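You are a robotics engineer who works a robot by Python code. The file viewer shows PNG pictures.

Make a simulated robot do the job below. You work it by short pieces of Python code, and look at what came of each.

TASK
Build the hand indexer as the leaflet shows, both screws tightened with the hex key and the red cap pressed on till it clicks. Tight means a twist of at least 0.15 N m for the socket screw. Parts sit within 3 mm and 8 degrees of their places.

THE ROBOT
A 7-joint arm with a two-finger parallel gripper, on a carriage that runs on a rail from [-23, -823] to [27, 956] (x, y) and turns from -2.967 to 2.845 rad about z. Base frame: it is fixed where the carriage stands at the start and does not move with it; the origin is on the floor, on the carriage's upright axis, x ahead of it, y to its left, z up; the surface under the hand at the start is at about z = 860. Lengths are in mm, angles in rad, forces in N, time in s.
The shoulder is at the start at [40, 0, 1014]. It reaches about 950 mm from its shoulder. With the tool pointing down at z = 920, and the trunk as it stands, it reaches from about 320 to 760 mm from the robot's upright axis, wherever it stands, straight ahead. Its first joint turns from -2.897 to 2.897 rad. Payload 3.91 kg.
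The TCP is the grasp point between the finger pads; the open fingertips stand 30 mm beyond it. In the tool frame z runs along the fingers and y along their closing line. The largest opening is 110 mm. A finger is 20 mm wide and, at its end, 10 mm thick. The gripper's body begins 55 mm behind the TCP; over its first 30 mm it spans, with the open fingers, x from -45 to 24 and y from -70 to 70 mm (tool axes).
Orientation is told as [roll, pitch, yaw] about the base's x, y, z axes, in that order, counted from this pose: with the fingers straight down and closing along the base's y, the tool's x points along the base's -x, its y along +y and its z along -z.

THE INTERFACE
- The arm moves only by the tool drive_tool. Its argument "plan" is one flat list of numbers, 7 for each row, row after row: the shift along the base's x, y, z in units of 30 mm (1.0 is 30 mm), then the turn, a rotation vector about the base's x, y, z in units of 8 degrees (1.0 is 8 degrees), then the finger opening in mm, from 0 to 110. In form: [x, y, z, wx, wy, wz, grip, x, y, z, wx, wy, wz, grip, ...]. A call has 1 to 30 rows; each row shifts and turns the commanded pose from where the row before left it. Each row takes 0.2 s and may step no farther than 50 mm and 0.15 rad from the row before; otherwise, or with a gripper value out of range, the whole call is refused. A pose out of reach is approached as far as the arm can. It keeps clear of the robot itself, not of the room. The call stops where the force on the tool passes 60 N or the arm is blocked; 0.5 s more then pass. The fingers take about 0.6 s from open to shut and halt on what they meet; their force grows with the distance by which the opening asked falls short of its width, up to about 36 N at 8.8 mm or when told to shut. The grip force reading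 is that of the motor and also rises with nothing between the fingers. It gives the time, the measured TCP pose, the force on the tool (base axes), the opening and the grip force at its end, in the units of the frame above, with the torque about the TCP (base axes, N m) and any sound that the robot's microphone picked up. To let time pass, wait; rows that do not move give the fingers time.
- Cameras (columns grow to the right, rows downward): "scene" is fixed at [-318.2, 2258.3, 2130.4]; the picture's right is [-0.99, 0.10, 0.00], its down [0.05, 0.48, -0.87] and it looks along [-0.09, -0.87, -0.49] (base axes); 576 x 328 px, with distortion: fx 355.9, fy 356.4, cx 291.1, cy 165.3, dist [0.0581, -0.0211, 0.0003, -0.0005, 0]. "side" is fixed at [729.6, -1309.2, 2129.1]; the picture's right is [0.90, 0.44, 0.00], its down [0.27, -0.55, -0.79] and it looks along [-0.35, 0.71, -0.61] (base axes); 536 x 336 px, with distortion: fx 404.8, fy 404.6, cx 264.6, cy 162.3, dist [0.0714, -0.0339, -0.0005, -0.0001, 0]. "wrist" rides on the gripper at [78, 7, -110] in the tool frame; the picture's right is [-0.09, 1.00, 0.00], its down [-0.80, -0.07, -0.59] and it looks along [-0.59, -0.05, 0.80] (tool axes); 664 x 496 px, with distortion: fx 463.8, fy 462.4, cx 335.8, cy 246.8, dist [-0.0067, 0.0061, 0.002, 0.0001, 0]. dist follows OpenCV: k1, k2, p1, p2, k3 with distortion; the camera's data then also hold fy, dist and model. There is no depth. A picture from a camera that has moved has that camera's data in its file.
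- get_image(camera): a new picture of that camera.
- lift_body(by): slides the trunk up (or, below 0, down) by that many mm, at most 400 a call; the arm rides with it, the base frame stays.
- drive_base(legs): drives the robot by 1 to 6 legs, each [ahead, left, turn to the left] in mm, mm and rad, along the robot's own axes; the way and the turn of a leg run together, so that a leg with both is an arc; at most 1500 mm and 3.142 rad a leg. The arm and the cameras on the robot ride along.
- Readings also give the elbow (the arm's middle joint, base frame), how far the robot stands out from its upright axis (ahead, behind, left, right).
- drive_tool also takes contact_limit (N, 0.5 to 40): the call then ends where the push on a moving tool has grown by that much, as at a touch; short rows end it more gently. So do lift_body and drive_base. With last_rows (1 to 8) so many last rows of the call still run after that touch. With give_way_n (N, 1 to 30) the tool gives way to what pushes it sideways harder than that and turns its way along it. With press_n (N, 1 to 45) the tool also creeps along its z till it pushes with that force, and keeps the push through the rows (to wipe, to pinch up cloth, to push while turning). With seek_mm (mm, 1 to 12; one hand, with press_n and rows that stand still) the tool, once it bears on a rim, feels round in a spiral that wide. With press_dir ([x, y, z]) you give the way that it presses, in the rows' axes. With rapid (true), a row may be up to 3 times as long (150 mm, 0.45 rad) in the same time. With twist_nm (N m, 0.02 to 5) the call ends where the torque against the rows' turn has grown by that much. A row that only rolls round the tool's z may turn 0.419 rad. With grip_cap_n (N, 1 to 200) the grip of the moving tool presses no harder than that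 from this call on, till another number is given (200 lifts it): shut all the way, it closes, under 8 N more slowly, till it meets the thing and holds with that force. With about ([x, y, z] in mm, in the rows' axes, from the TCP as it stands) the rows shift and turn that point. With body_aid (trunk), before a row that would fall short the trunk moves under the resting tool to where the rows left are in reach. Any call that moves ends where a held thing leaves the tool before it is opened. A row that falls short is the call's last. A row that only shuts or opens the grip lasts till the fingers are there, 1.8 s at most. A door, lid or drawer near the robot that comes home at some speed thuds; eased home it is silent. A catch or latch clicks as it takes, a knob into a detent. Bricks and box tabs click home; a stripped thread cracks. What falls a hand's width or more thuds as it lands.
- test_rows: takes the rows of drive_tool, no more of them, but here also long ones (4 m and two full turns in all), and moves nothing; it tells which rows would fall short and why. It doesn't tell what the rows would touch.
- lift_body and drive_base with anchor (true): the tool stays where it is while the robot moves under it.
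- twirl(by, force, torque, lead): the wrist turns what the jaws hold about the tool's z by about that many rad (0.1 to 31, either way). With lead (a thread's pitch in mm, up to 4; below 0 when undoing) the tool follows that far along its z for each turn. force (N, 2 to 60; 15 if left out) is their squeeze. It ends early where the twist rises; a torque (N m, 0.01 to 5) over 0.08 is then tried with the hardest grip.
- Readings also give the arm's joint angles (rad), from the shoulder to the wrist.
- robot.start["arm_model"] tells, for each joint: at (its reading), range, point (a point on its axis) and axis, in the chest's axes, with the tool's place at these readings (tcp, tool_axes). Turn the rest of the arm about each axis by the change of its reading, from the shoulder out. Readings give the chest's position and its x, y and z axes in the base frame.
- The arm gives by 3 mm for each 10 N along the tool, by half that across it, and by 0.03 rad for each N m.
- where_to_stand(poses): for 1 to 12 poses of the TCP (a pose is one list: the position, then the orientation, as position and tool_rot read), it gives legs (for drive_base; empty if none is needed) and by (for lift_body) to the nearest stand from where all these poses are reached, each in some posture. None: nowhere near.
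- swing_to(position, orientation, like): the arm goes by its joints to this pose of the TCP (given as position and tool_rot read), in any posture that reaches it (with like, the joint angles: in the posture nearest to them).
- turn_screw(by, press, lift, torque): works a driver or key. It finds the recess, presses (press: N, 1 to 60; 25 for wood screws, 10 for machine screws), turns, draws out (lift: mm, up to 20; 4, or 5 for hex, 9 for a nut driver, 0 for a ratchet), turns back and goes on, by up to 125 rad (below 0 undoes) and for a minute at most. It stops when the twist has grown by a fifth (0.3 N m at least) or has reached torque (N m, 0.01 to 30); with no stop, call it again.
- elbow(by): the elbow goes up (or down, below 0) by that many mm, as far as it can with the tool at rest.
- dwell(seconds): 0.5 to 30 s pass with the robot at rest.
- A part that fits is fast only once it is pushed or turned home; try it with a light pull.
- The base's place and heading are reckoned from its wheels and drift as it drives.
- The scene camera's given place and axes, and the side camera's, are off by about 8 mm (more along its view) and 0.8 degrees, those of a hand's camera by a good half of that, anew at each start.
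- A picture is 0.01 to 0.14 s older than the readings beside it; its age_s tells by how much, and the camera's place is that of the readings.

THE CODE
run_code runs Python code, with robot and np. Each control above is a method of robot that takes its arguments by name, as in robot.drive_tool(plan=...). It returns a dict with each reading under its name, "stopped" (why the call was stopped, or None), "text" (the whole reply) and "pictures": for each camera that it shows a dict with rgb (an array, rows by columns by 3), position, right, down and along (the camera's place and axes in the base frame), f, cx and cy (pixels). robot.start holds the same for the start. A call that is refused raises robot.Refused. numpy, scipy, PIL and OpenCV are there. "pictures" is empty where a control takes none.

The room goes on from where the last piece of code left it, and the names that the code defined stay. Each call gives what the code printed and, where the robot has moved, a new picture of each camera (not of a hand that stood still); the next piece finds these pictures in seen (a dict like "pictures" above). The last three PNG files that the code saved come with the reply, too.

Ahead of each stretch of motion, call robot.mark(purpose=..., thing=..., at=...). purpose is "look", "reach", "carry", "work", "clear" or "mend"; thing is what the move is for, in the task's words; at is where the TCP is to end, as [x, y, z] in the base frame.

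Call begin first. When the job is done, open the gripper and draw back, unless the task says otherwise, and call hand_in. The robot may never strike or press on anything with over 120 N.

Request:
begin()

```text
The code runs in /workdir/runs/start0.
time: 0.0
position: [473.6, -134.8, 1172.2]
tool_rot: [0.002, 0.001, 0.001]
force: [0.5, 0.0, -0.8]
ft_torque: [0.03, 0.02, -0.02]
finger_gap: 110.1
grasp_force: 0.0
joint angles: [0.202, 0.145, -0.115, 1.553, 0.019, 1.445, -0.318]
elbow: [126.3, -22.3, 1386.1]
trunk travel left (down, up): [-459.0, 131.0]
robot x, y, heading: [0.5, -3.1, 0.004]
stands out: [522.0, 209.0, 1169.0, 1036.0]
chest position: [-0.2, -0.1, 1014.4]
chest axes: [[1.0, 0.0, 0.0], [0.0, 1.0, 0.0], [0.0, 0.0, 1.0]]
at 0 s; pictures: scene, wrist, side
```

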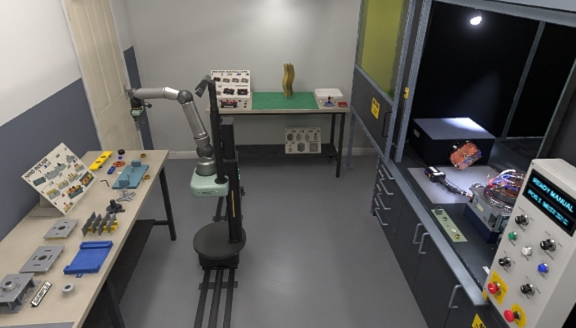

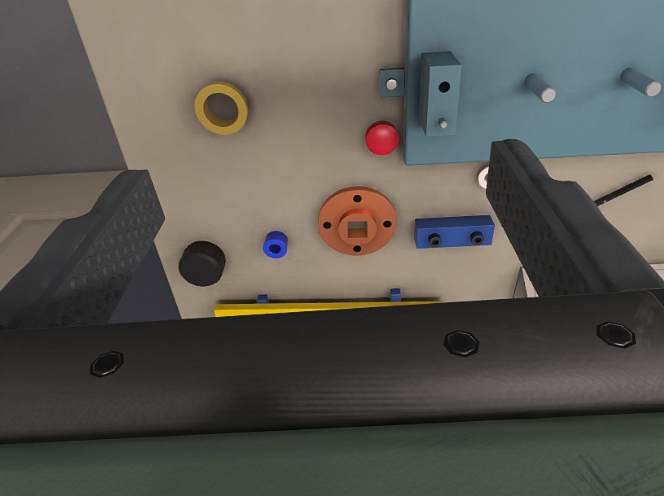

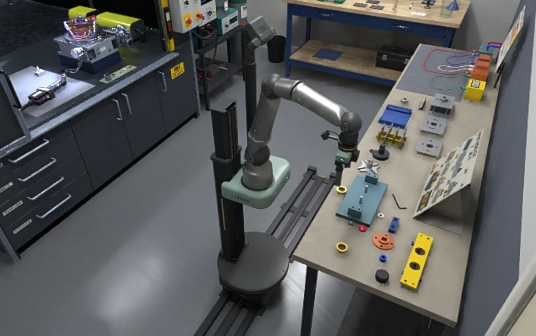

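```python
from PIL import Image
import cv2
print(robot.start.keys())
print(robot.start['arm_model'])
P=robot.start['pictures']
for k,v in P.items():
    print(k,{a:b for a,b in v.items() if a!='rgb'})
def crop(img,box,s,name):
    im=Image.fromarray(img).crop(box)
    im=im.resize((int(im.width*s),int(im.height*s)),Image.LANCZOS); im.save(name)
crop(P['scene']['rgb'],(0,130,180,280),6,'a.png')
crop(P['side']['rgb'],(320,110,500,310),6,'b.png')
crop(P['wrist']['rgb'],(0,0,664,350),2,'c.png')
```

```text
dict_keys(['stopped', 'text', 'time', 'position', 'tool_rot', 'force', 'ft_torque', 'finger_gap', 'grasp_force', 'joint angles', 'elbow', 'trunk travel left (down, up)', 'robot x, y, heading', 'stands out', 'chest position', 'chest axes', 'pictures', 'arm_model'])
{'at': [0.20211, 0.14416, -0.11467, 1.55369, 0.01868, 1.44496, -0.31765], 'range': [[-2.86234, 2.86234], [-1.46608, 2.05949], [-2.56563, 2.56563], [0.03491, 2.56563], [-2.86234, 2.86234], [-2.00713, 2.00713], [-3.00197, 3.00197]], 'point': [[40.0, 0.0, -160.0], [40.0, 0.0, 0.0], [56.1, -3.3, 112.8], [129.0, -22.7, 370.7], [242.3, -59.3, 393.7], [473.0, -135.1, 362.8], [473.0, -135.0, 292.8]], 'axis': [[0.0, 0.0, -1.0], [0.2007, 0.9796, 0.0], [0.1408, -0.0288, 0.9896], [0.3104, 0.9505, -0.0165], [0.9424, -0.31, -0.1259], [0.3127, 0.9499, 0.002], [0.0003, 0.002, -1.0]], 'slides': [False, False, False, False, False, False, False], 'tcp': [473.1, -134.7, 157.8], 'tool_axes': [[-1.0, 0.0004, -0.0003], [0.0004, 1.0, 0.002], [0.0003, 0.002, -1.0]]}
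scene {'position': array([-318.2, 2258.3, 2130.4]), 'right': array([-0.9949,  0.1006,  0.    ]), 'down': array([ 0.049 ,  0.485 , -0.8731]), 'along': array([-0.0878, -0.8687, -0.4875]), 'f': 355.9, 'cx': 291.1, 'cy': 165.3, 'fy': 356.4, 'dist': array([ 0.0581, -0.0211,  0.0003, -0.0005,  0.    ]), 'model': 'radial', 'age_s': 0.105}
wrist {'position': array([ 394.3, -128.6, 1280.7]), 'right': array([8.690e-02, 9.962e-01, 4.000e-04]), 'down': array([ 0.8015, -0.0702,  0.594 ]), 'along': array([ 0.5917, -0.0513, -0.8045]), 'f': 463.8, 'cx': 335.8, 'cy': 246.8, 'fy': 462.4, 'dist': array([-0.0067,  0.0061,  0.002 ,  0.0001,  0.    ]), 'model': 'radial', 'age_s': 0.112}
side {'position': array([  729.6, -1309.2,  2129.1]), 'right': array([0.8976, 0.4409, 0.    ]), 'down': array([ 0.2703, -0.5502, -0.7901]), 'along': array([-0.3483,  0.7091, -0.613 ]), 'f': 404.8, 'cx': 264.6, 'cy': 162.3, 'fy': 404.6, 'dist': array([ 0.0714, -0.0339, -0.0005, -0.0001,  0.    ]), 'model': 'radial', 'age_s': 0.103}
at 0 s; pictures: a.png, b.png, c.png
```

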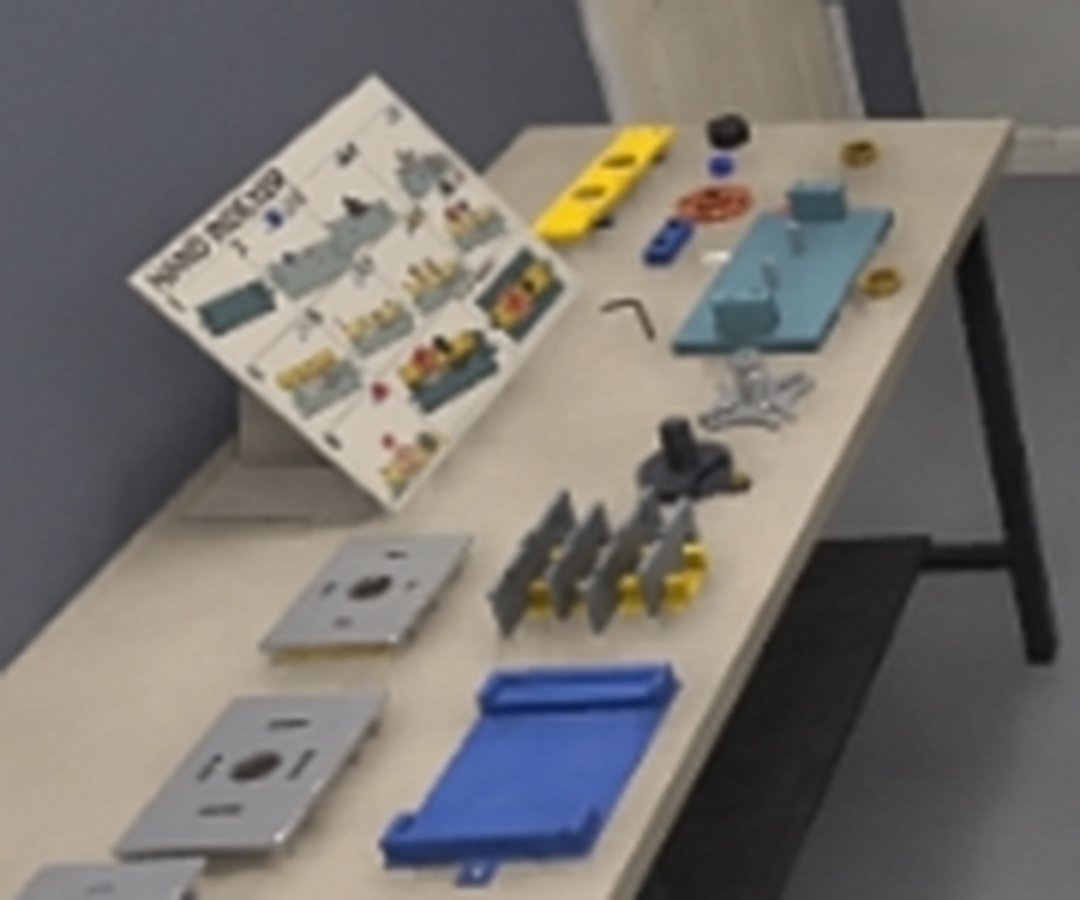

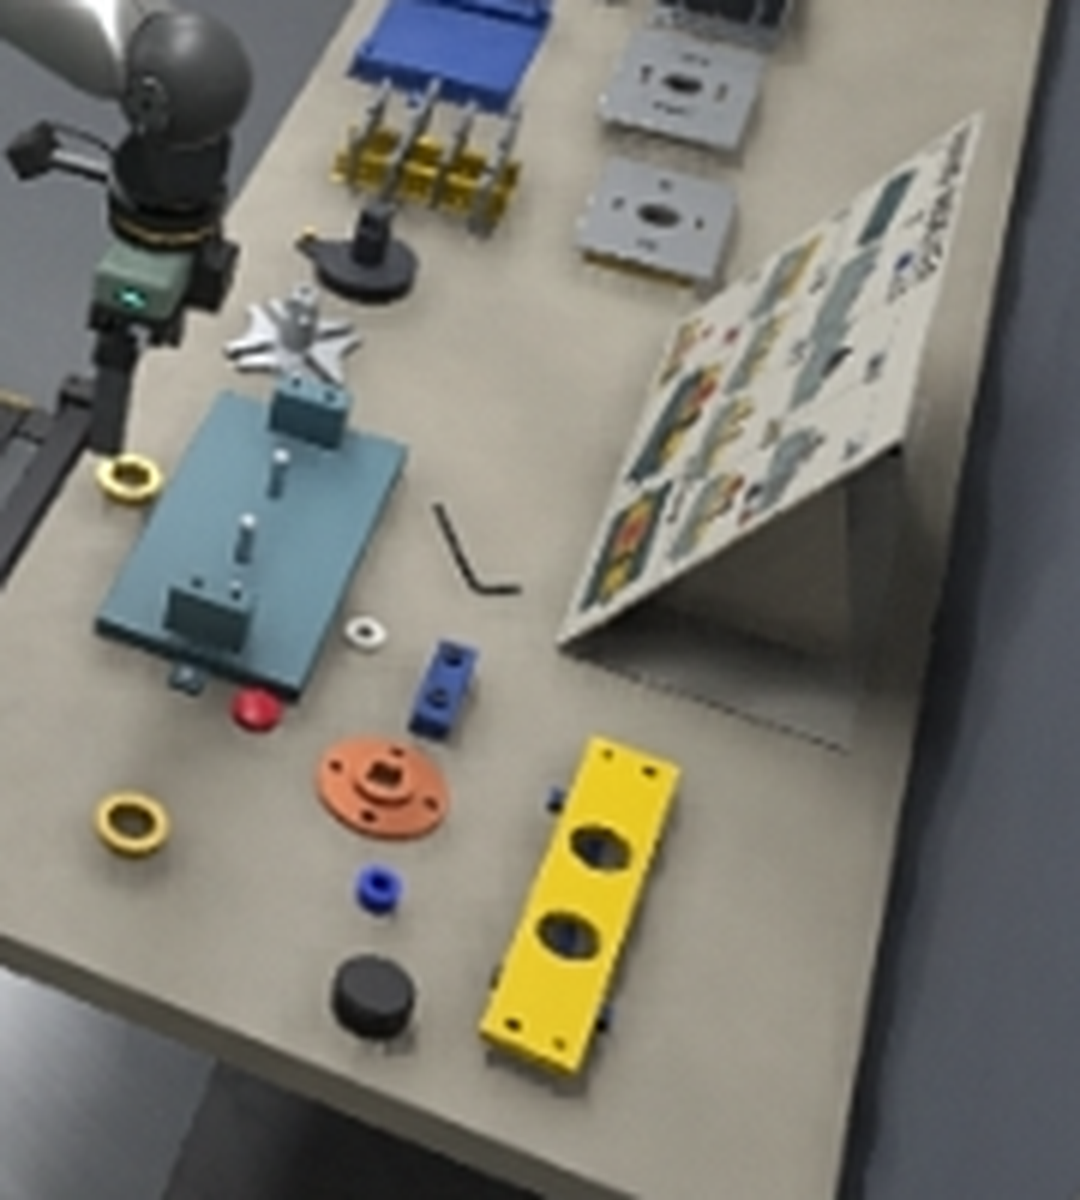

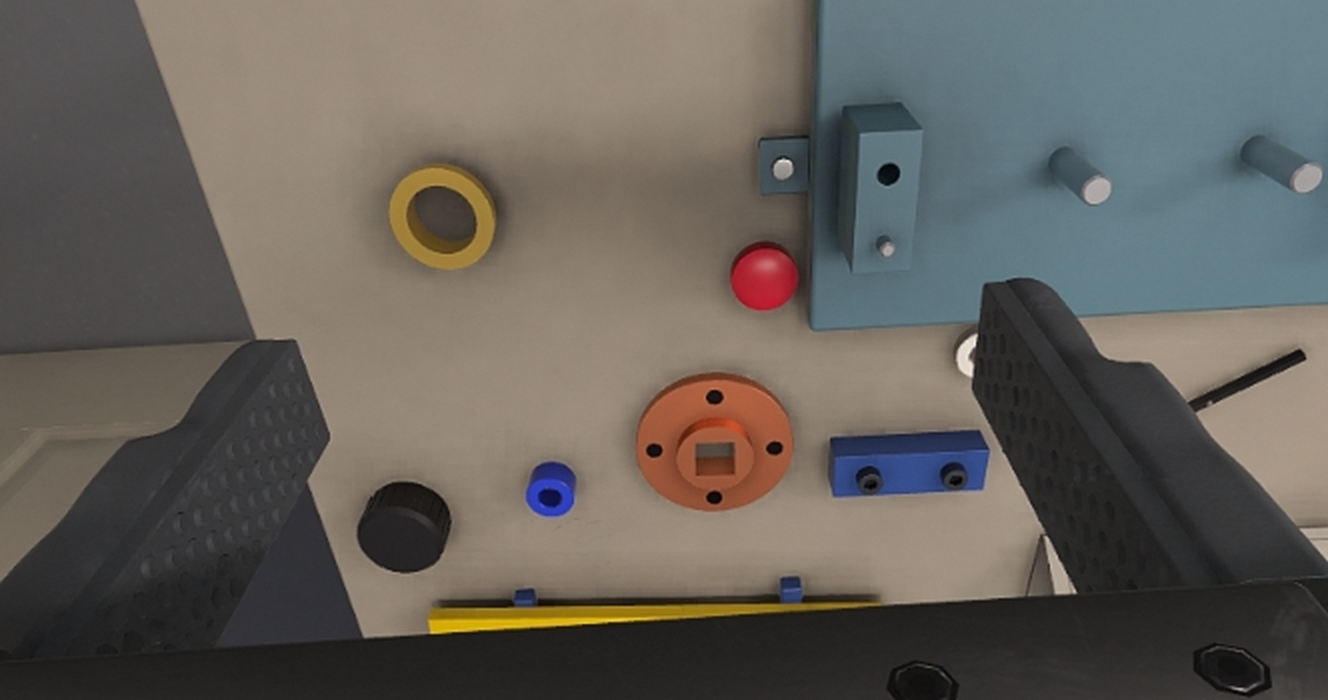

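```python
from scipy.spatial.transform import Rotation as Rot
from scipy.optimize import least_squares
np.set_printoptions(precision=2,suppress=True,linewidth=160)
def Kd(c): return np.array([[c['f'],0,c['cx']],[0,c['fy'],c['cy']],[0,0,1.]]),np.array(c['dist'],float)
def Rc(c): return np.stack([c['right'],c['down'],c['along']],1)
def ray(c,uv):
    K,d=Kd(c); n=cv2.undistortPoints(np.array(uv,float).reshape(-1,1,2),K,d).reshape(-1,2)
    r=np.c_[n,np.ones(len(n))]@Rc(c).T
    r/=np.linalg.norm(r,axis=1)[:,None]
    return r if np.ndim(uv)>1 else r[0]
def onz(c,uv,z):
    r=ray(c,uv); p=np.array(c['position'])
    t=(z-p[2])/r[...,2]
    return p+r*np.array(t)[...,None]
def proj(c,X):
    K,d=Kd(c); Xc=(np.array(X,float).reshape(-1,3)-c['position'])@Rc(c)
    uv,_=cv2.projectPoints(Xc,np.zeros(3),np.zeros(3),K,d); uv=uv.reshape(-1,2)
    return uv if np.ndim(X)>1 else uv[0]
def tri(obs):
    A=np.zeros((3,3));b=np.zeros(3)
    for c,uv in obs:
        r=ray(c,uv);M=np.eye(3)-np.outer(r,r);A+=M;b+=M@c['position']
    X=np.linalg.solve(A,b)
    return X,[np.round(proj(c,X)-uv,1) for c,uv in obs]
sc,sd,w0=P['scene'],P['side'],P['wrist']
A=lambda u,v:((u+.5)/6-.5,130+(v+.5)/6-.5)
B=lambda u,v:(320+(u+.5)/6-.5,110+(v+.5)/6-.5)
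C=lambda u,v:((u+.5)/2-.5,(v+.5)/2-.5)
for n,a,b in [('TL',(128,277),(980,113)),('TR',(375,72),(900,440)),('BR',(580,280),(557,645))]:
    print(n,tri([(sc,A(*a)),(sd,B(*b))]))
print('BL',onz(sc,A(393,512),862))
for n,a,b,c in [('ring1',(858,150),(132,820),(442,218)),('orange',(715,197),(384,772),(715,459)),('blue',(721,162),(379,882),(550,497)),('knob',(728,122),(373,985),(403,534)),('pin1',(793,225),(247,522),(1097,190)),('pin2',(767,265),(281,457),(1305,178))]:
    print(n,tri([(sc,A(*a)),(sd,B(*b)),(w0,C(*c))]))
for n,a,b in [('star',(745,357),(305,293)),('driver',(676,425),(375,210)),('ring2',(881,280),(130,476)),('keyend',(652,337),(437,506))]:
    print(n,tri([(sc,A(*a)),(sd,B(*b))]))
```

```text
TL (array([ 923.61,  473.44, 1144.01]), [array([1.3, 0.3]), array([ 1.4, -0.5])])
TR (array([ 903.72,   54.28, 1144.42]), [array([0.8, 0.2]), array([ 1.3, -0.3])])
BR (array([758.79,  66.45, 889.1 ]), [array([1.4, 0.1]), array([ 2.1, -0.2])])
BL [806.23 448.83 862.  ]
ring1 (array([ 535.56, -231.69,  891.48]), [array([ 1.7, -0.5]), array([0. , 1.1]), array([10.7, 11. ])])
orange (array([ 672.4 , -121.08,  890.37]), [array([ 1.5, -0.3]), array([-0.1,  1.9]), array([9.1, 8.4])])
blue (array([ 690.7 , -211.06,  890.15]), [array([ 1.8, -0.1]), array([0.1, 1.5]), array([7.9, 9.2])])
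knob (array([ 704.55, -295.32,  899.41]), [array([1.9, 0.4]), array([0. , 0.8]), array([ 5.1, 11.5])])
pin1 (array([532.96,  32.77, 930.01]), [array([ 1.7, -0.2]), array([0. , 1.8]), array([12. , 11.8])])
pin2 (array([536.89, 116.01, 925.99]), [array([ 1.9, -0.2]), array([0.2, 2.1]), array([14.9, 12. ])])
star (array([502.93, 324.88, 937.58]), [array([ 0.9, -0. ]), array([ 1., -0.])])
driver (array([526.38, 453.68, 945.06]), [array([ 0.8, -0. ]), array([ 0.9, -0.1])])
ring2 (array([434.47, 101.05, 891.04]), [array([ 0.8, -0.1]), array([1.2, 0.1])])
keyend (array([649.94, 183.08, 881.25]), [array([1., 0.]), array([ 1.3, -0.1])])
at 0 s; pictures: none, as the robot has not moved
```

```python
R0=np.diag([-1.,1,-1])
def Rt(rpy): return Rot.from_euler('xyz',rpy).as_matrix()@R0
def rpy_of(R): return Rot.from_matrix(R@R0).as_euler('xyz')
S={'last':robot.start,'grip':110.}
LOG=[]
def pos(): return np.array(S['last']['position'],float)
def rot(): return Rt(S['last']['tool_rot'])
def upd(r,show=True):
    S['last']=r; LOG.append({k:v for k,v in r.items() if k!='pictures'})
    if show: print('t',r['time'],'p',r['position'],'rpy',r['tool_rot'],'F',r['force'],'T',r['ft_torque'],'gap',r['finger_gap'],'gf',r['grasp_force'],'stop',r['stopped'],{k:r[k] for k in r if k not in robot.start})
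    return r
# camera in tool frame
Rw=Rt(robot.start['tool_rot']); 
camp0=Rw.T@(w0['position']-np.array(robot.start['position'])); camR0=Rw.T@Rc(w0)
print(camp0,camR0.T)
def fakecam(p,R,cp=None,cR=None):
    cp=camp0 if cp is None else cp; cR=camR0 if cR is None else cR
    c={k:v for k,v in w0.items() if k!='rgb'}; c['position']=np.array(p)+R@cp; M=R@cR
    c['right'],c['down'],c['along']=M.T
    return c
corn=np.array([[925,485,1125],[905,60,1125],[760,70,865],[780,490,865]])
for p,rpy in [([600,280,1200],[0,-0.56,0.04]),([590,280,1210],[0,-0.55,0.04]),([580,280,1220],[0,-0.52,0.04])]:
    print(proj(fakecam(p,Rt(rpy)),corn))
for p in [[830,-170,900],[705,-295,900],[526,460,920],[800,-170,900]]:
    print(p,robot.where_to_stand(poses=[p+[0,0,0]])['text'])
print(onz(sd,B(585,890),885),onz(w0,C(430,620),885),onz(w0,C(880,606),885))
```

```text
[  79.4     6.5  -108.41] [[-0.09  1.    0.  ]
 [-0.8  -0.07 -0.59]
 [-0.59 -0.05  0.8 ]]
[[550.35 284.22]
 [117.61 301.83]
 [ 89.39 -24.49]
 [556.71 -34.35]]
[[544.82 281.12]
 [123.67 297.83]
 [ 98.66 -17.7 ]
 [549.18 -27.12]]
[[540.43 285.38]
 [129.54 300.74]
 [110.68  -1.99]
 [540.7  -10.6 ]]
[830, -170, 900] legs: None
by: None
[705, -295, 900] legs: [[-5.7, -204.0, 0.0]]
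by: 0.0
[526, 460, 920] legs: [[3.6, 131.1, 0.0]]
by: 0.0
[800, -170, 900] legs: None
by: None
[ 805.86 -147.56  885.  ] [ 764.94 -304.01  885.  ] [776.72 -40.31 885.  ]
at 0 s; pictures: scene, wrist, side
```

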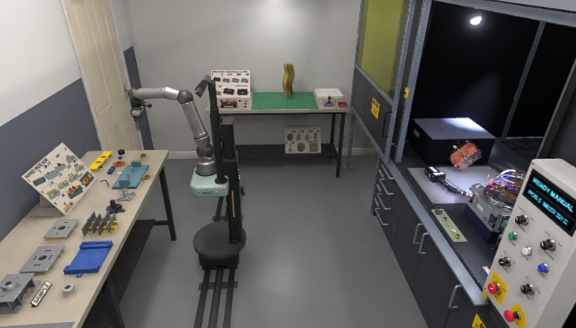

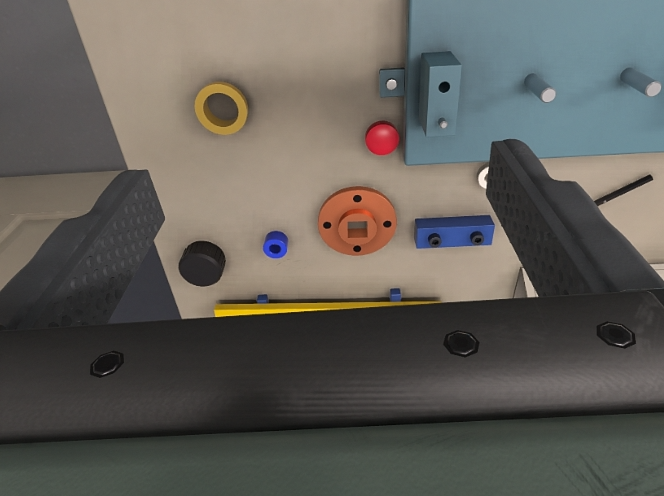

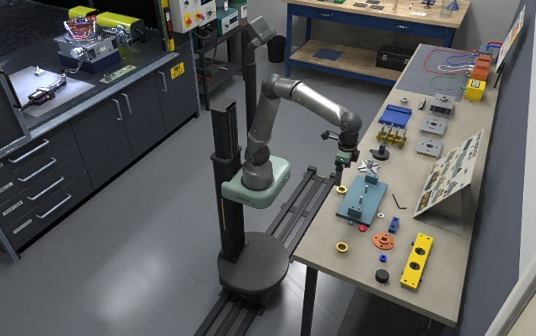

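```python
from scipy.spatial.transform import Slerp
S['cp']=pos(); S['cR']=rot()
def rows_for(wps,p0=None,R0_=None,g0=None,step=40.,astep=0.13,blend=25.):
    """wps: list of (p,R,grip). polyline with rounded corners, eased ends -> rows"""
    p0=pos() if p0 is None else np.array(p0,float); Rs=[rot() if R0_ is None else R0_]; ps=[p0]; gs=[S['grip'] if g0 is None else g0]
    for p,R,g in wps:
        ps.append(ps[-1] if p is None else np.array(p,float)); Rs.append(Rs[-1] if R is None else (Rt(R) if np.ndim(R)==1 else R)); gs.append(gs[-1] if g is None else g)
    ps=np.array(ps); RR=Rot.from_matrix(np.array(Rs))
    L=[max(np.linalg.norm(ps[i+1]-ps[i])/step,(RR[i+1]*RR[i].inv()).magnitude()/astep,1e-3) for i in range(len(ps)-1)]
    s=np.r_[0,np.cumsum(L)]; sl=Slerp(s,RR)
    ts=[0.]
    for i,l in enumerate(L):
        n=int(np.ceil(l-1e-6)); ts+=list(s[i]+l*np.arange(1,n+1)/n)
    ts=np.minimum(np.array(ts),s[-1])
    if L[-1]>0.8: ts=np.r_[ts[:-1],ts[-2]+(ts[-1]-ts[-2])*0.68,ts[-1]]
    if L[0]>0.8: ts=np.r_[0,ts[1]*0.35,ts[1:]]
    Pp=np.stack([np.interp(ts,s,ps[:,k]) for k in range(3)],1); G=np.interp(ts,s,gs); Q=sl(ts)
    rows=[]
    for i in range(1,len(ts)):
        rows.append(list((Pp[i]-Pp[i-1])/30)+list((Q[i]*Q[i-1].inv()).as_rotvec()/np.radians(8))+[float(G[i])])
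    return rows
def flat(rows): return [float(x) for r in rows for x in r]
def drive(rows,show=True,**kw):
    r=None
    for i in range(0,len(rows),30):
        r=upd(robot.drive_tool(plan=flat(rows[i:i+30]),**kw),show); S['grip']=rows[i:i+30][-1][6]
        if r['stopped']: break
    return r
def go(wps,step=40.,astep=0.13,show=True,**kw):
    return drive(rows_for(wps,step=step,astep=astep),show,**kw)
def test(wps):
    rows=rows_for(wps,step=150,astep=0.5); t=robot.test_rows(plan=flat(rows))['text']; print(t)
V={}
def snap(name,n=3,cam='wrist'):
    ims=[]
    for i in range(n):
        r=robot.get_image(camera=cam); c=r['pictures'][cam]; ims.append(c['rgb'].astype(float))
    c=dict(c); c['rgb']=np.clip(np.mean(ims,0)+.5,0,255).astype(np.uint8); c['tp']=pos(); c['tR']=rot(); c['base']=S['last']['robot x, y, heading']; c['q']=S['last']['joint angles']; V[name]=c
    return c
def show(c,name='a.png',box=None,s=2,flip=False):
    im=Image.fromarray(c['rgb']); 
    if box: im=im.crop(box)
    im=im.resize((int(im.width*s),int(im.height*s)),Image.LANCZOS)
    if flip: im=im.rotate(180)
    im.save(name)
snap('v0'); snap('side0',4,'side'); snap('scene0',4,'scene')
test([([530,90,1190],[0,0,0],None),([585,280,1215],[0,-0.53,0.04],None)])
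robot.mark(purpose='look',thing='leaflet',at=[585,280,1215])
r=go([([520,80,1190],[0,0,0],None)]); print(r['text'])
snap('v1')
r=go([([585,280,1215],[0,-0.53,0.04],None)])
snap('leaf',5)
show(V['v1'],'a.png',(0,0,664,340),2); show(V['leaf'],'b.png',(90,0,570,320),3.2,True)
```

```text
every row is in reach
t 2.1 p [519.7, 81.5, 1189.0] rpy [0.002, 0.001, 0.001] F [0.2, -0.7, -0.2] T [-0.02, 0.0, -0.02] gap 110.1 gf 0.0 stop None {"joints allow a turn about the tool's z of": [2.967, -3.316]}
time: 2.1
position: [519.7, 81.5, 1189.0]
tool_rot: [0.002, 0.001, 0.001]
force: [0.2, -0.7, -0.2]
ft_torque: [-0.02, 0.0, -0.02]
finger_gap: 110.1
grasp_force: 0.0
joint angles: [-0.11, 0.236, 0.073, 1.388, -0.016, 1.52, 0.183]
elbow: [162.6, 17.5, 1373.7]
joints allow a turn about the tool's z of: [2.967, -3.316]
trunk travel left (down, up): [-459.0, 131.0]
robot x, y, heading: [0.5, -3.1, 0.004]
stands out: [565.0, 209.0, 1169.0, 1036.0]
chest position: [-0.2, -0.2, 1014.4]
chest axes: [[1.0, 0.0, 0.0], [0.0, 1.0, 0.0001], [0.0, -0.0001, 1.0]]
t 4.2 p [585.1, 277.9, 1215.2] rpy [-0.005, -0.53, 0.036] F [0.2, 0.4, -0.5] T [-0.03, -0.02, 0.01] gap 110.1 gf 0.2 stop None {"joints allow a turn about the tool's z of": [2.443, -3.84]}
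at 4 s; pictures: scene, wrist, side, a.png, b.png
```

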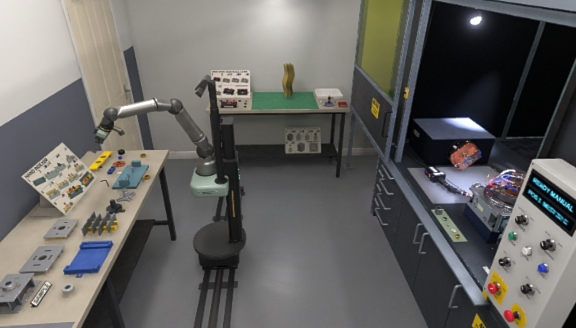

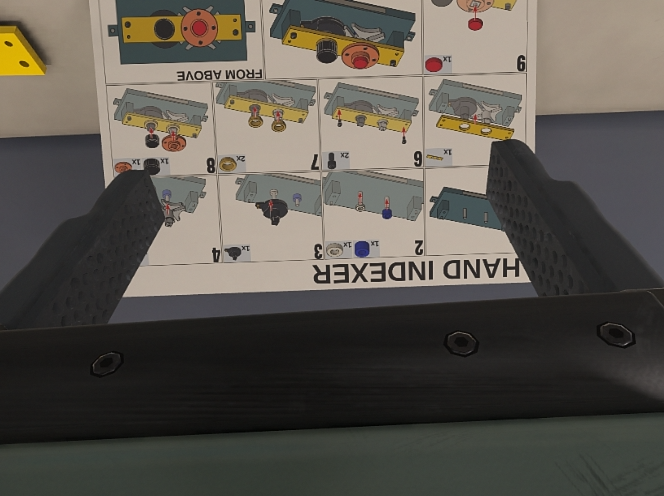

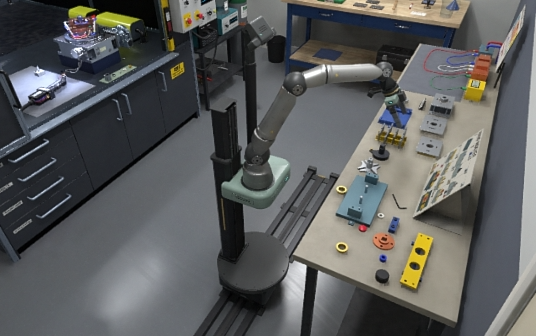

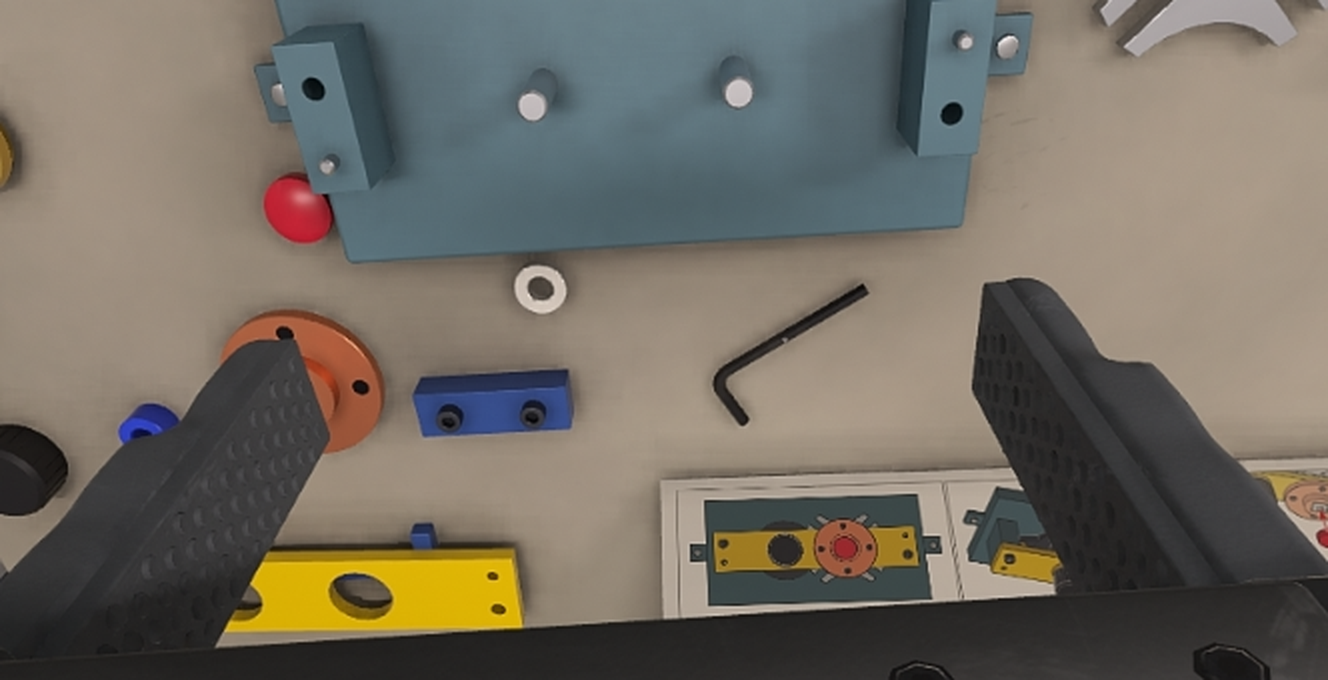

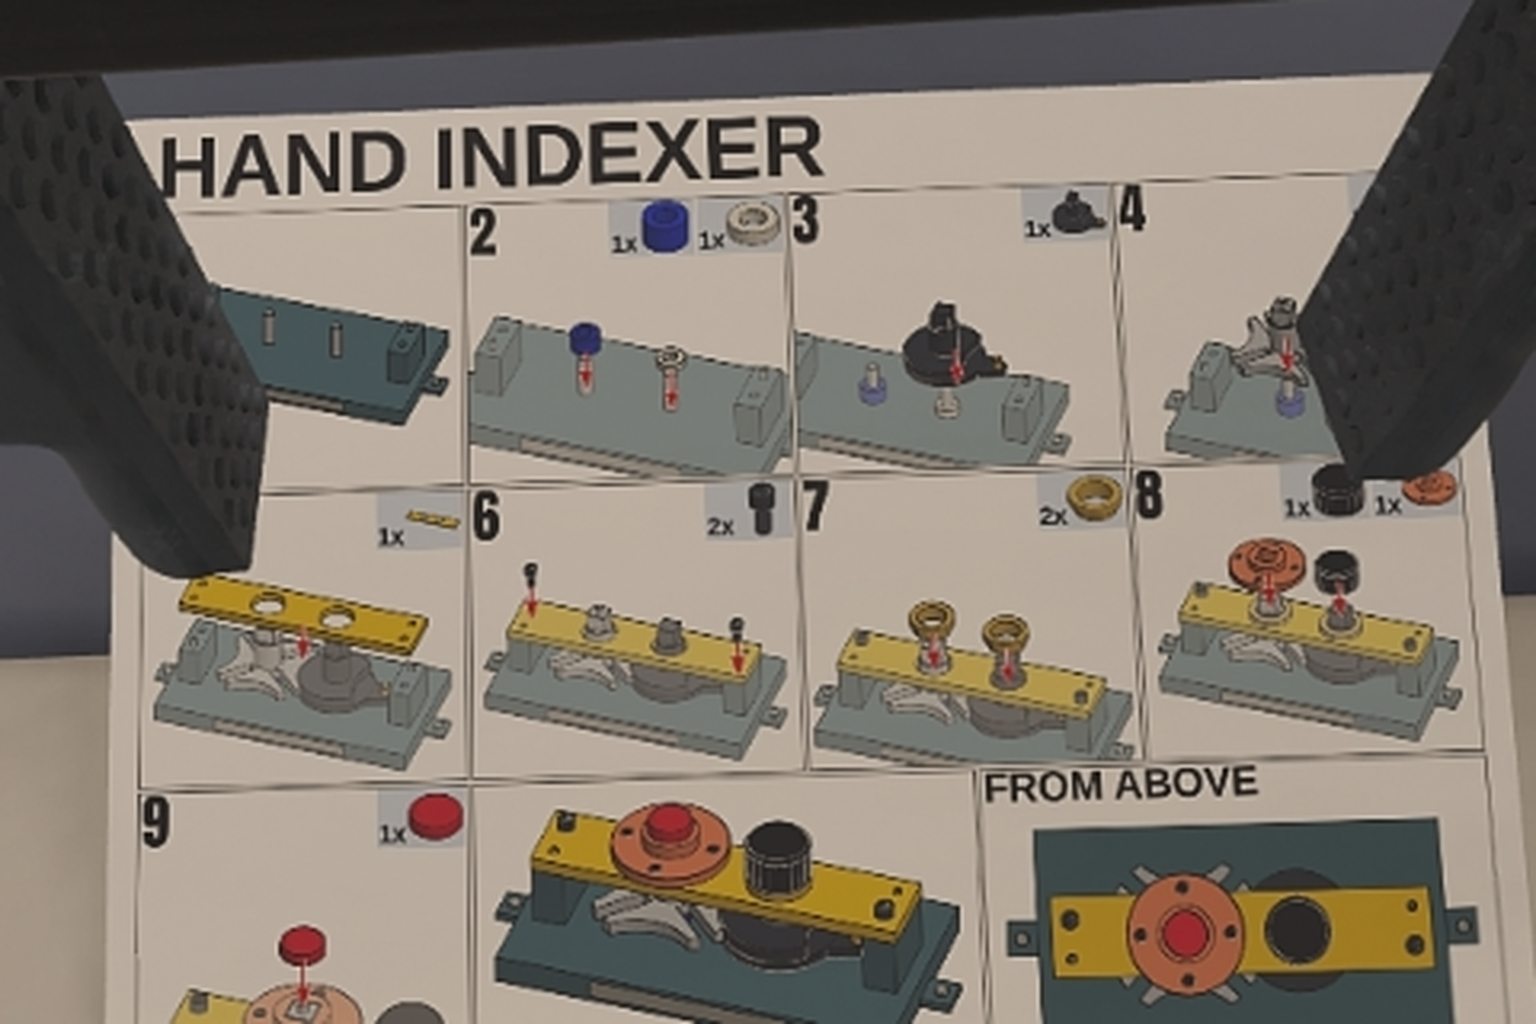

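```python
snap('leaf',10)
def showe(c,name,box,s,flip=False,gain=1.3,gam=0.8):
    a=c['rgb'].astype(float)/255; a=np.clip(a*gain,0,1)**gam
    show({'rgb':(a*255).astype(np.uint8)},name,box,s,flip)
showe(V['leaf'],'a.png',(140,165,430,270),5.5,True)
showe(V['leaf'],'b.png',(100,0,320,180),7,True)
showe(V['leaf'],'c.png',(310,0,540,180),7,True)
```

```text
at 4 s; pictures: a.png, b.png, c.png
```

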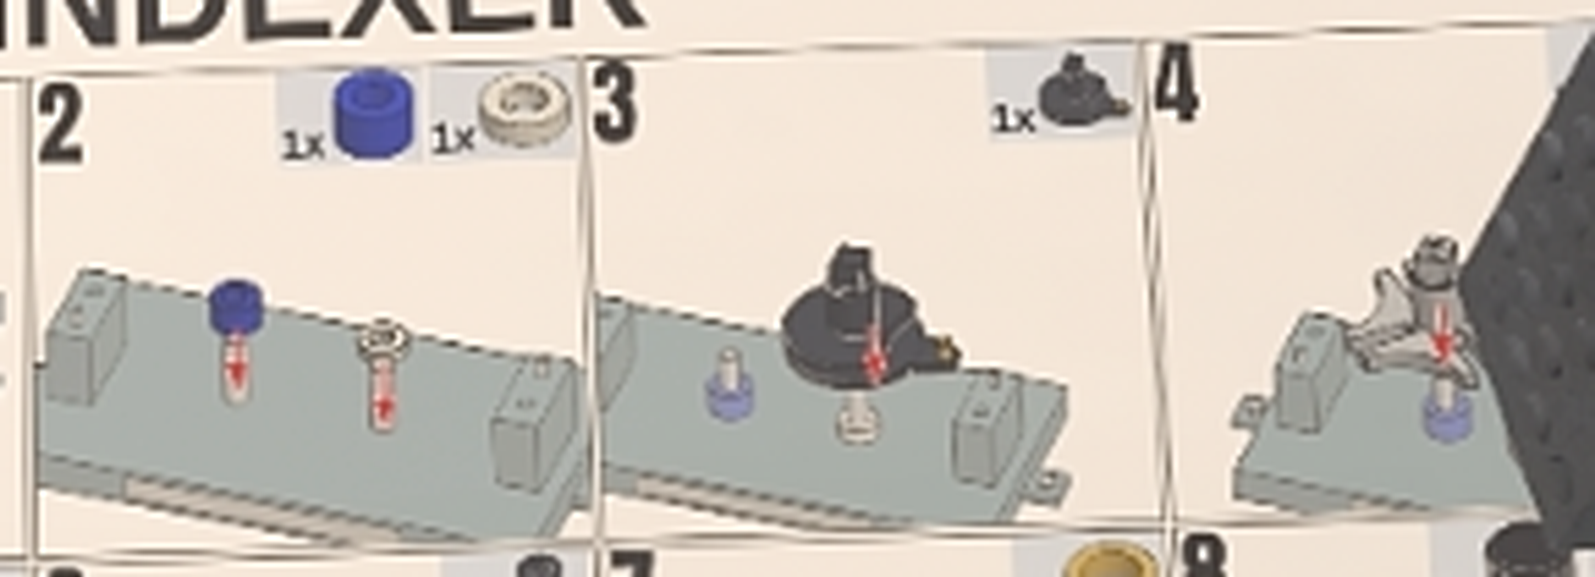

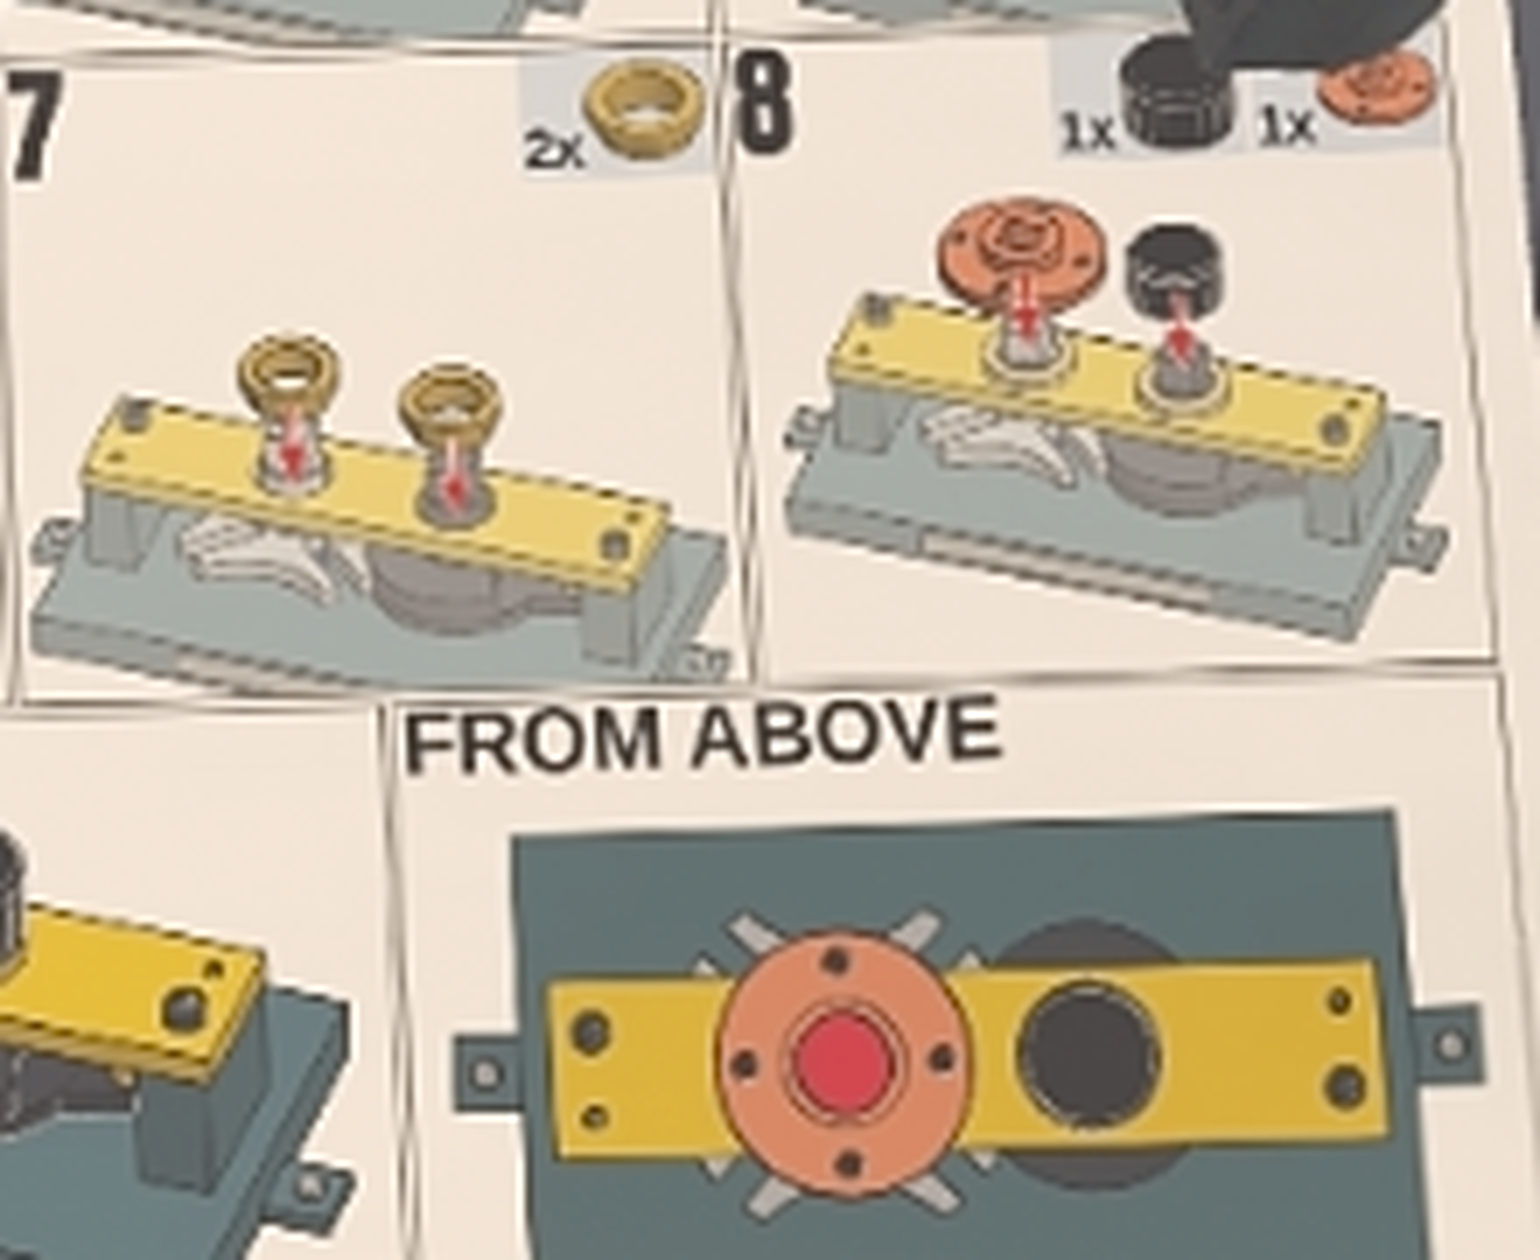

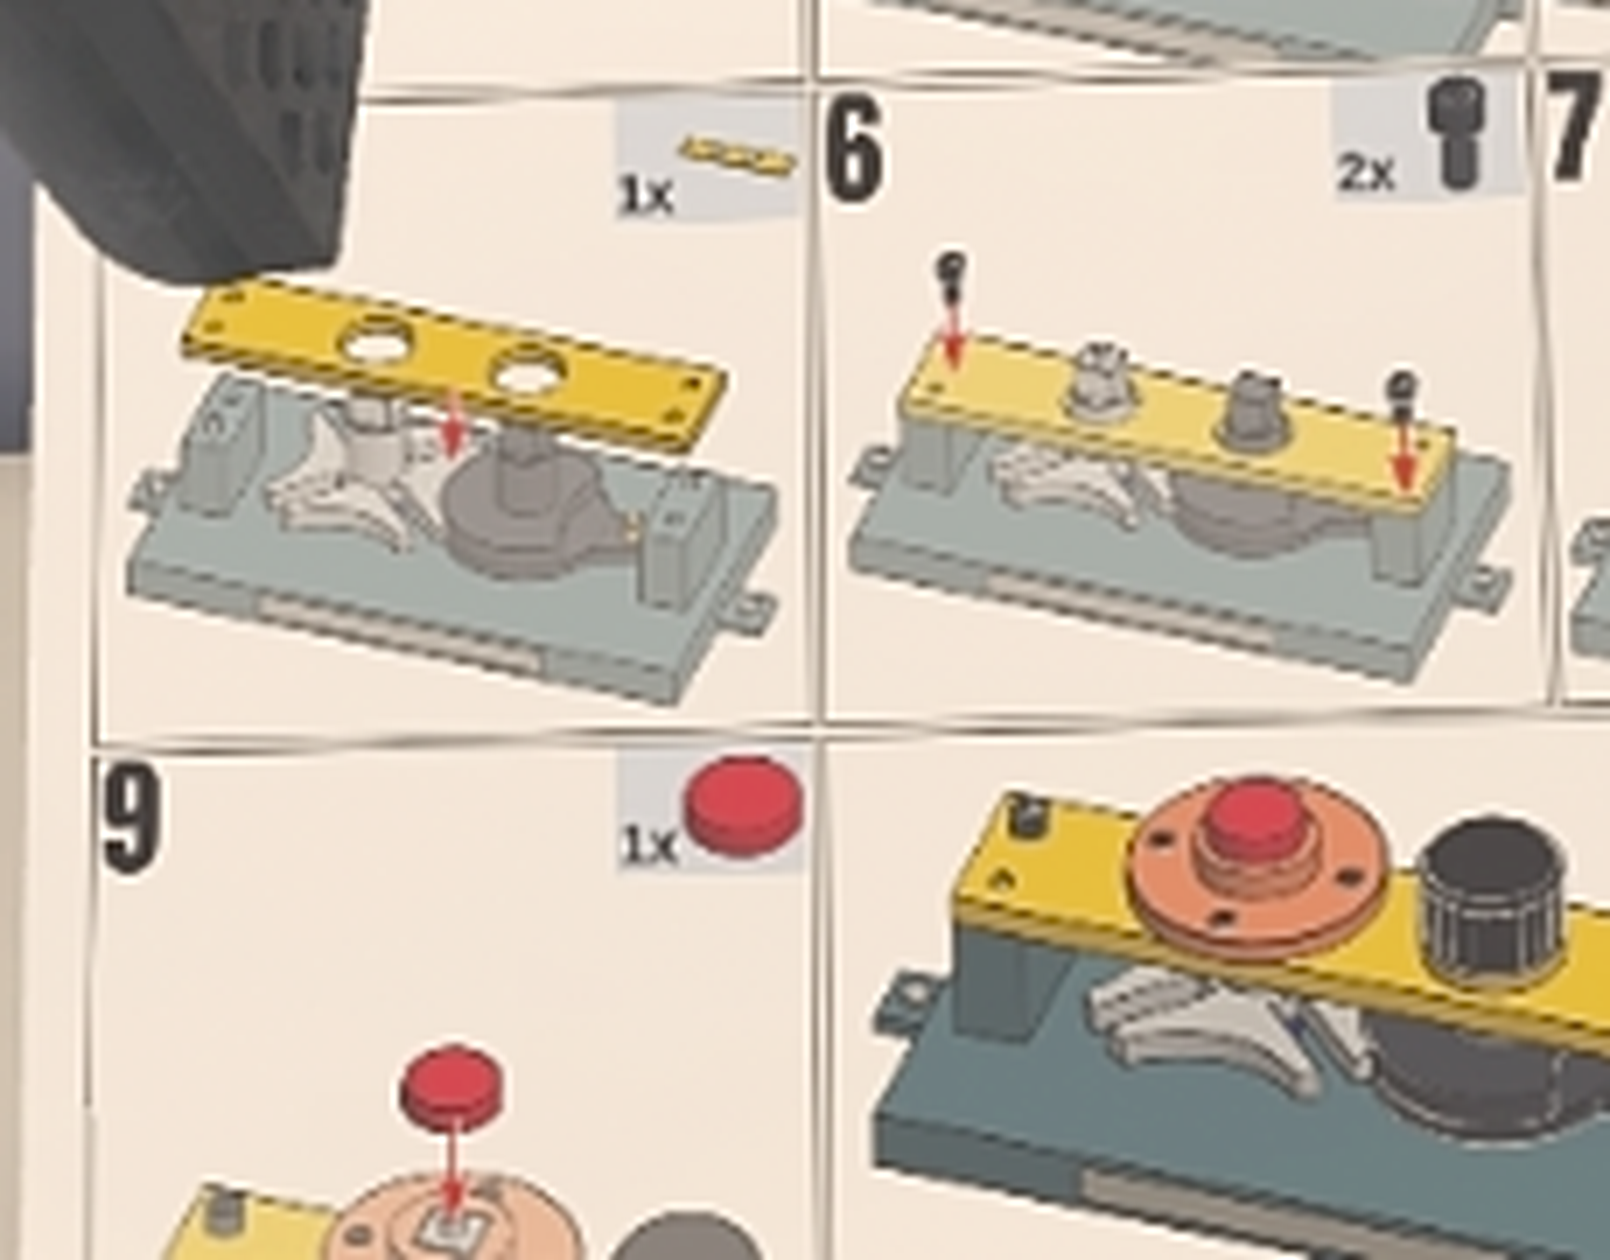

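```python
for k in ['v0','v1','leaf']:
    c=V[k]; print(k,c['tR'].T@(c['position']-c['tp']),np.degrees(Rot.from_matrix(c['tR'].T@Rc(c)@camR0.T).as_rotvec()))
r=robot.get_image(camera='wrist'); print(r['text'], r.keys())
v0,v1=V['v0'],V['v1']
for n,a,b in [('pinR',(1097,190),(532,105)),('pinL',(1305,178),(738,92)),('holeR',(888,174),(313,89)),('dowR',(886,249),(327,167)),('s1',(870,484),(449,421)),('s2',(956,479),(533,416)),('corner',(813,331),(349,263)),('oh1',(714,397),(285,333)),('oh2',(774,448),(361,387))]:
    print(n,tri([(v0,C(*a)),(v1,C(*b))]))
showe(V['scene0'],'a.png',(95,140,165,240),12)
showe(V['side0'],'b.png',(330,135,410,235),12,gain=1.1,gam=0.9)
showe(V['side0'],'c.png',(330,205,440,295),12,gain=1.1,gam=0.9)
```

```text
v0 [  79.4     6.5  -108.41] [ 0.  0. -0.]
v1 [  76.4     6.9  -109.51] [-0.12 -0.04  0.03]
leaf [  79.54    7.3  -108.18] [-0.17 -0.1  -0.03]
taken dict_keys(['stopped', 'text', 'taken', 'pictures'])
pinR (array([528.8 ,  26.95, 917.89]), [array([-0.6,  1.8]), array([ 0.1, -1.9])])
pinL (array([531.16, 107.17, 917.24]), [array([-0.8,  2. ]), array([ 0.3, -2.1])])
holeR (array([515.02, -55.44, 919.62]), [array([-0.4,  2. ]), array([-0., -2.])])
dowR (array([542.49, -56.25, 926.98]), [array([-0.4,  1.9]), array([ 0. , -1.9])])
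s1 (array([689.09, -49.56, 884.71]), [array([-0.1,  0.8]), array([ 0.1, -0.8])])
s2 (array([689.24,  -4.96, 885.63]), [array([-0.2,  1. ]), array([ 0.1, -1. ])])
corner (array([601.23, -78.93, 877.56]), [array([-0.3,  1.4]), array([ 0.1, -1.4])])
oh1 (array([ 640.93, -128.28,  864.39]), [array([-0.1,  0.9]), array([ 0.1, -0.8])])
oh2 (array([675.33, -98.06, 864.94]), [array([-0.2,  1. ]), array([ 0.1, -0.9])])
at 4 s; pictures: a.png, b.png, c.png
```

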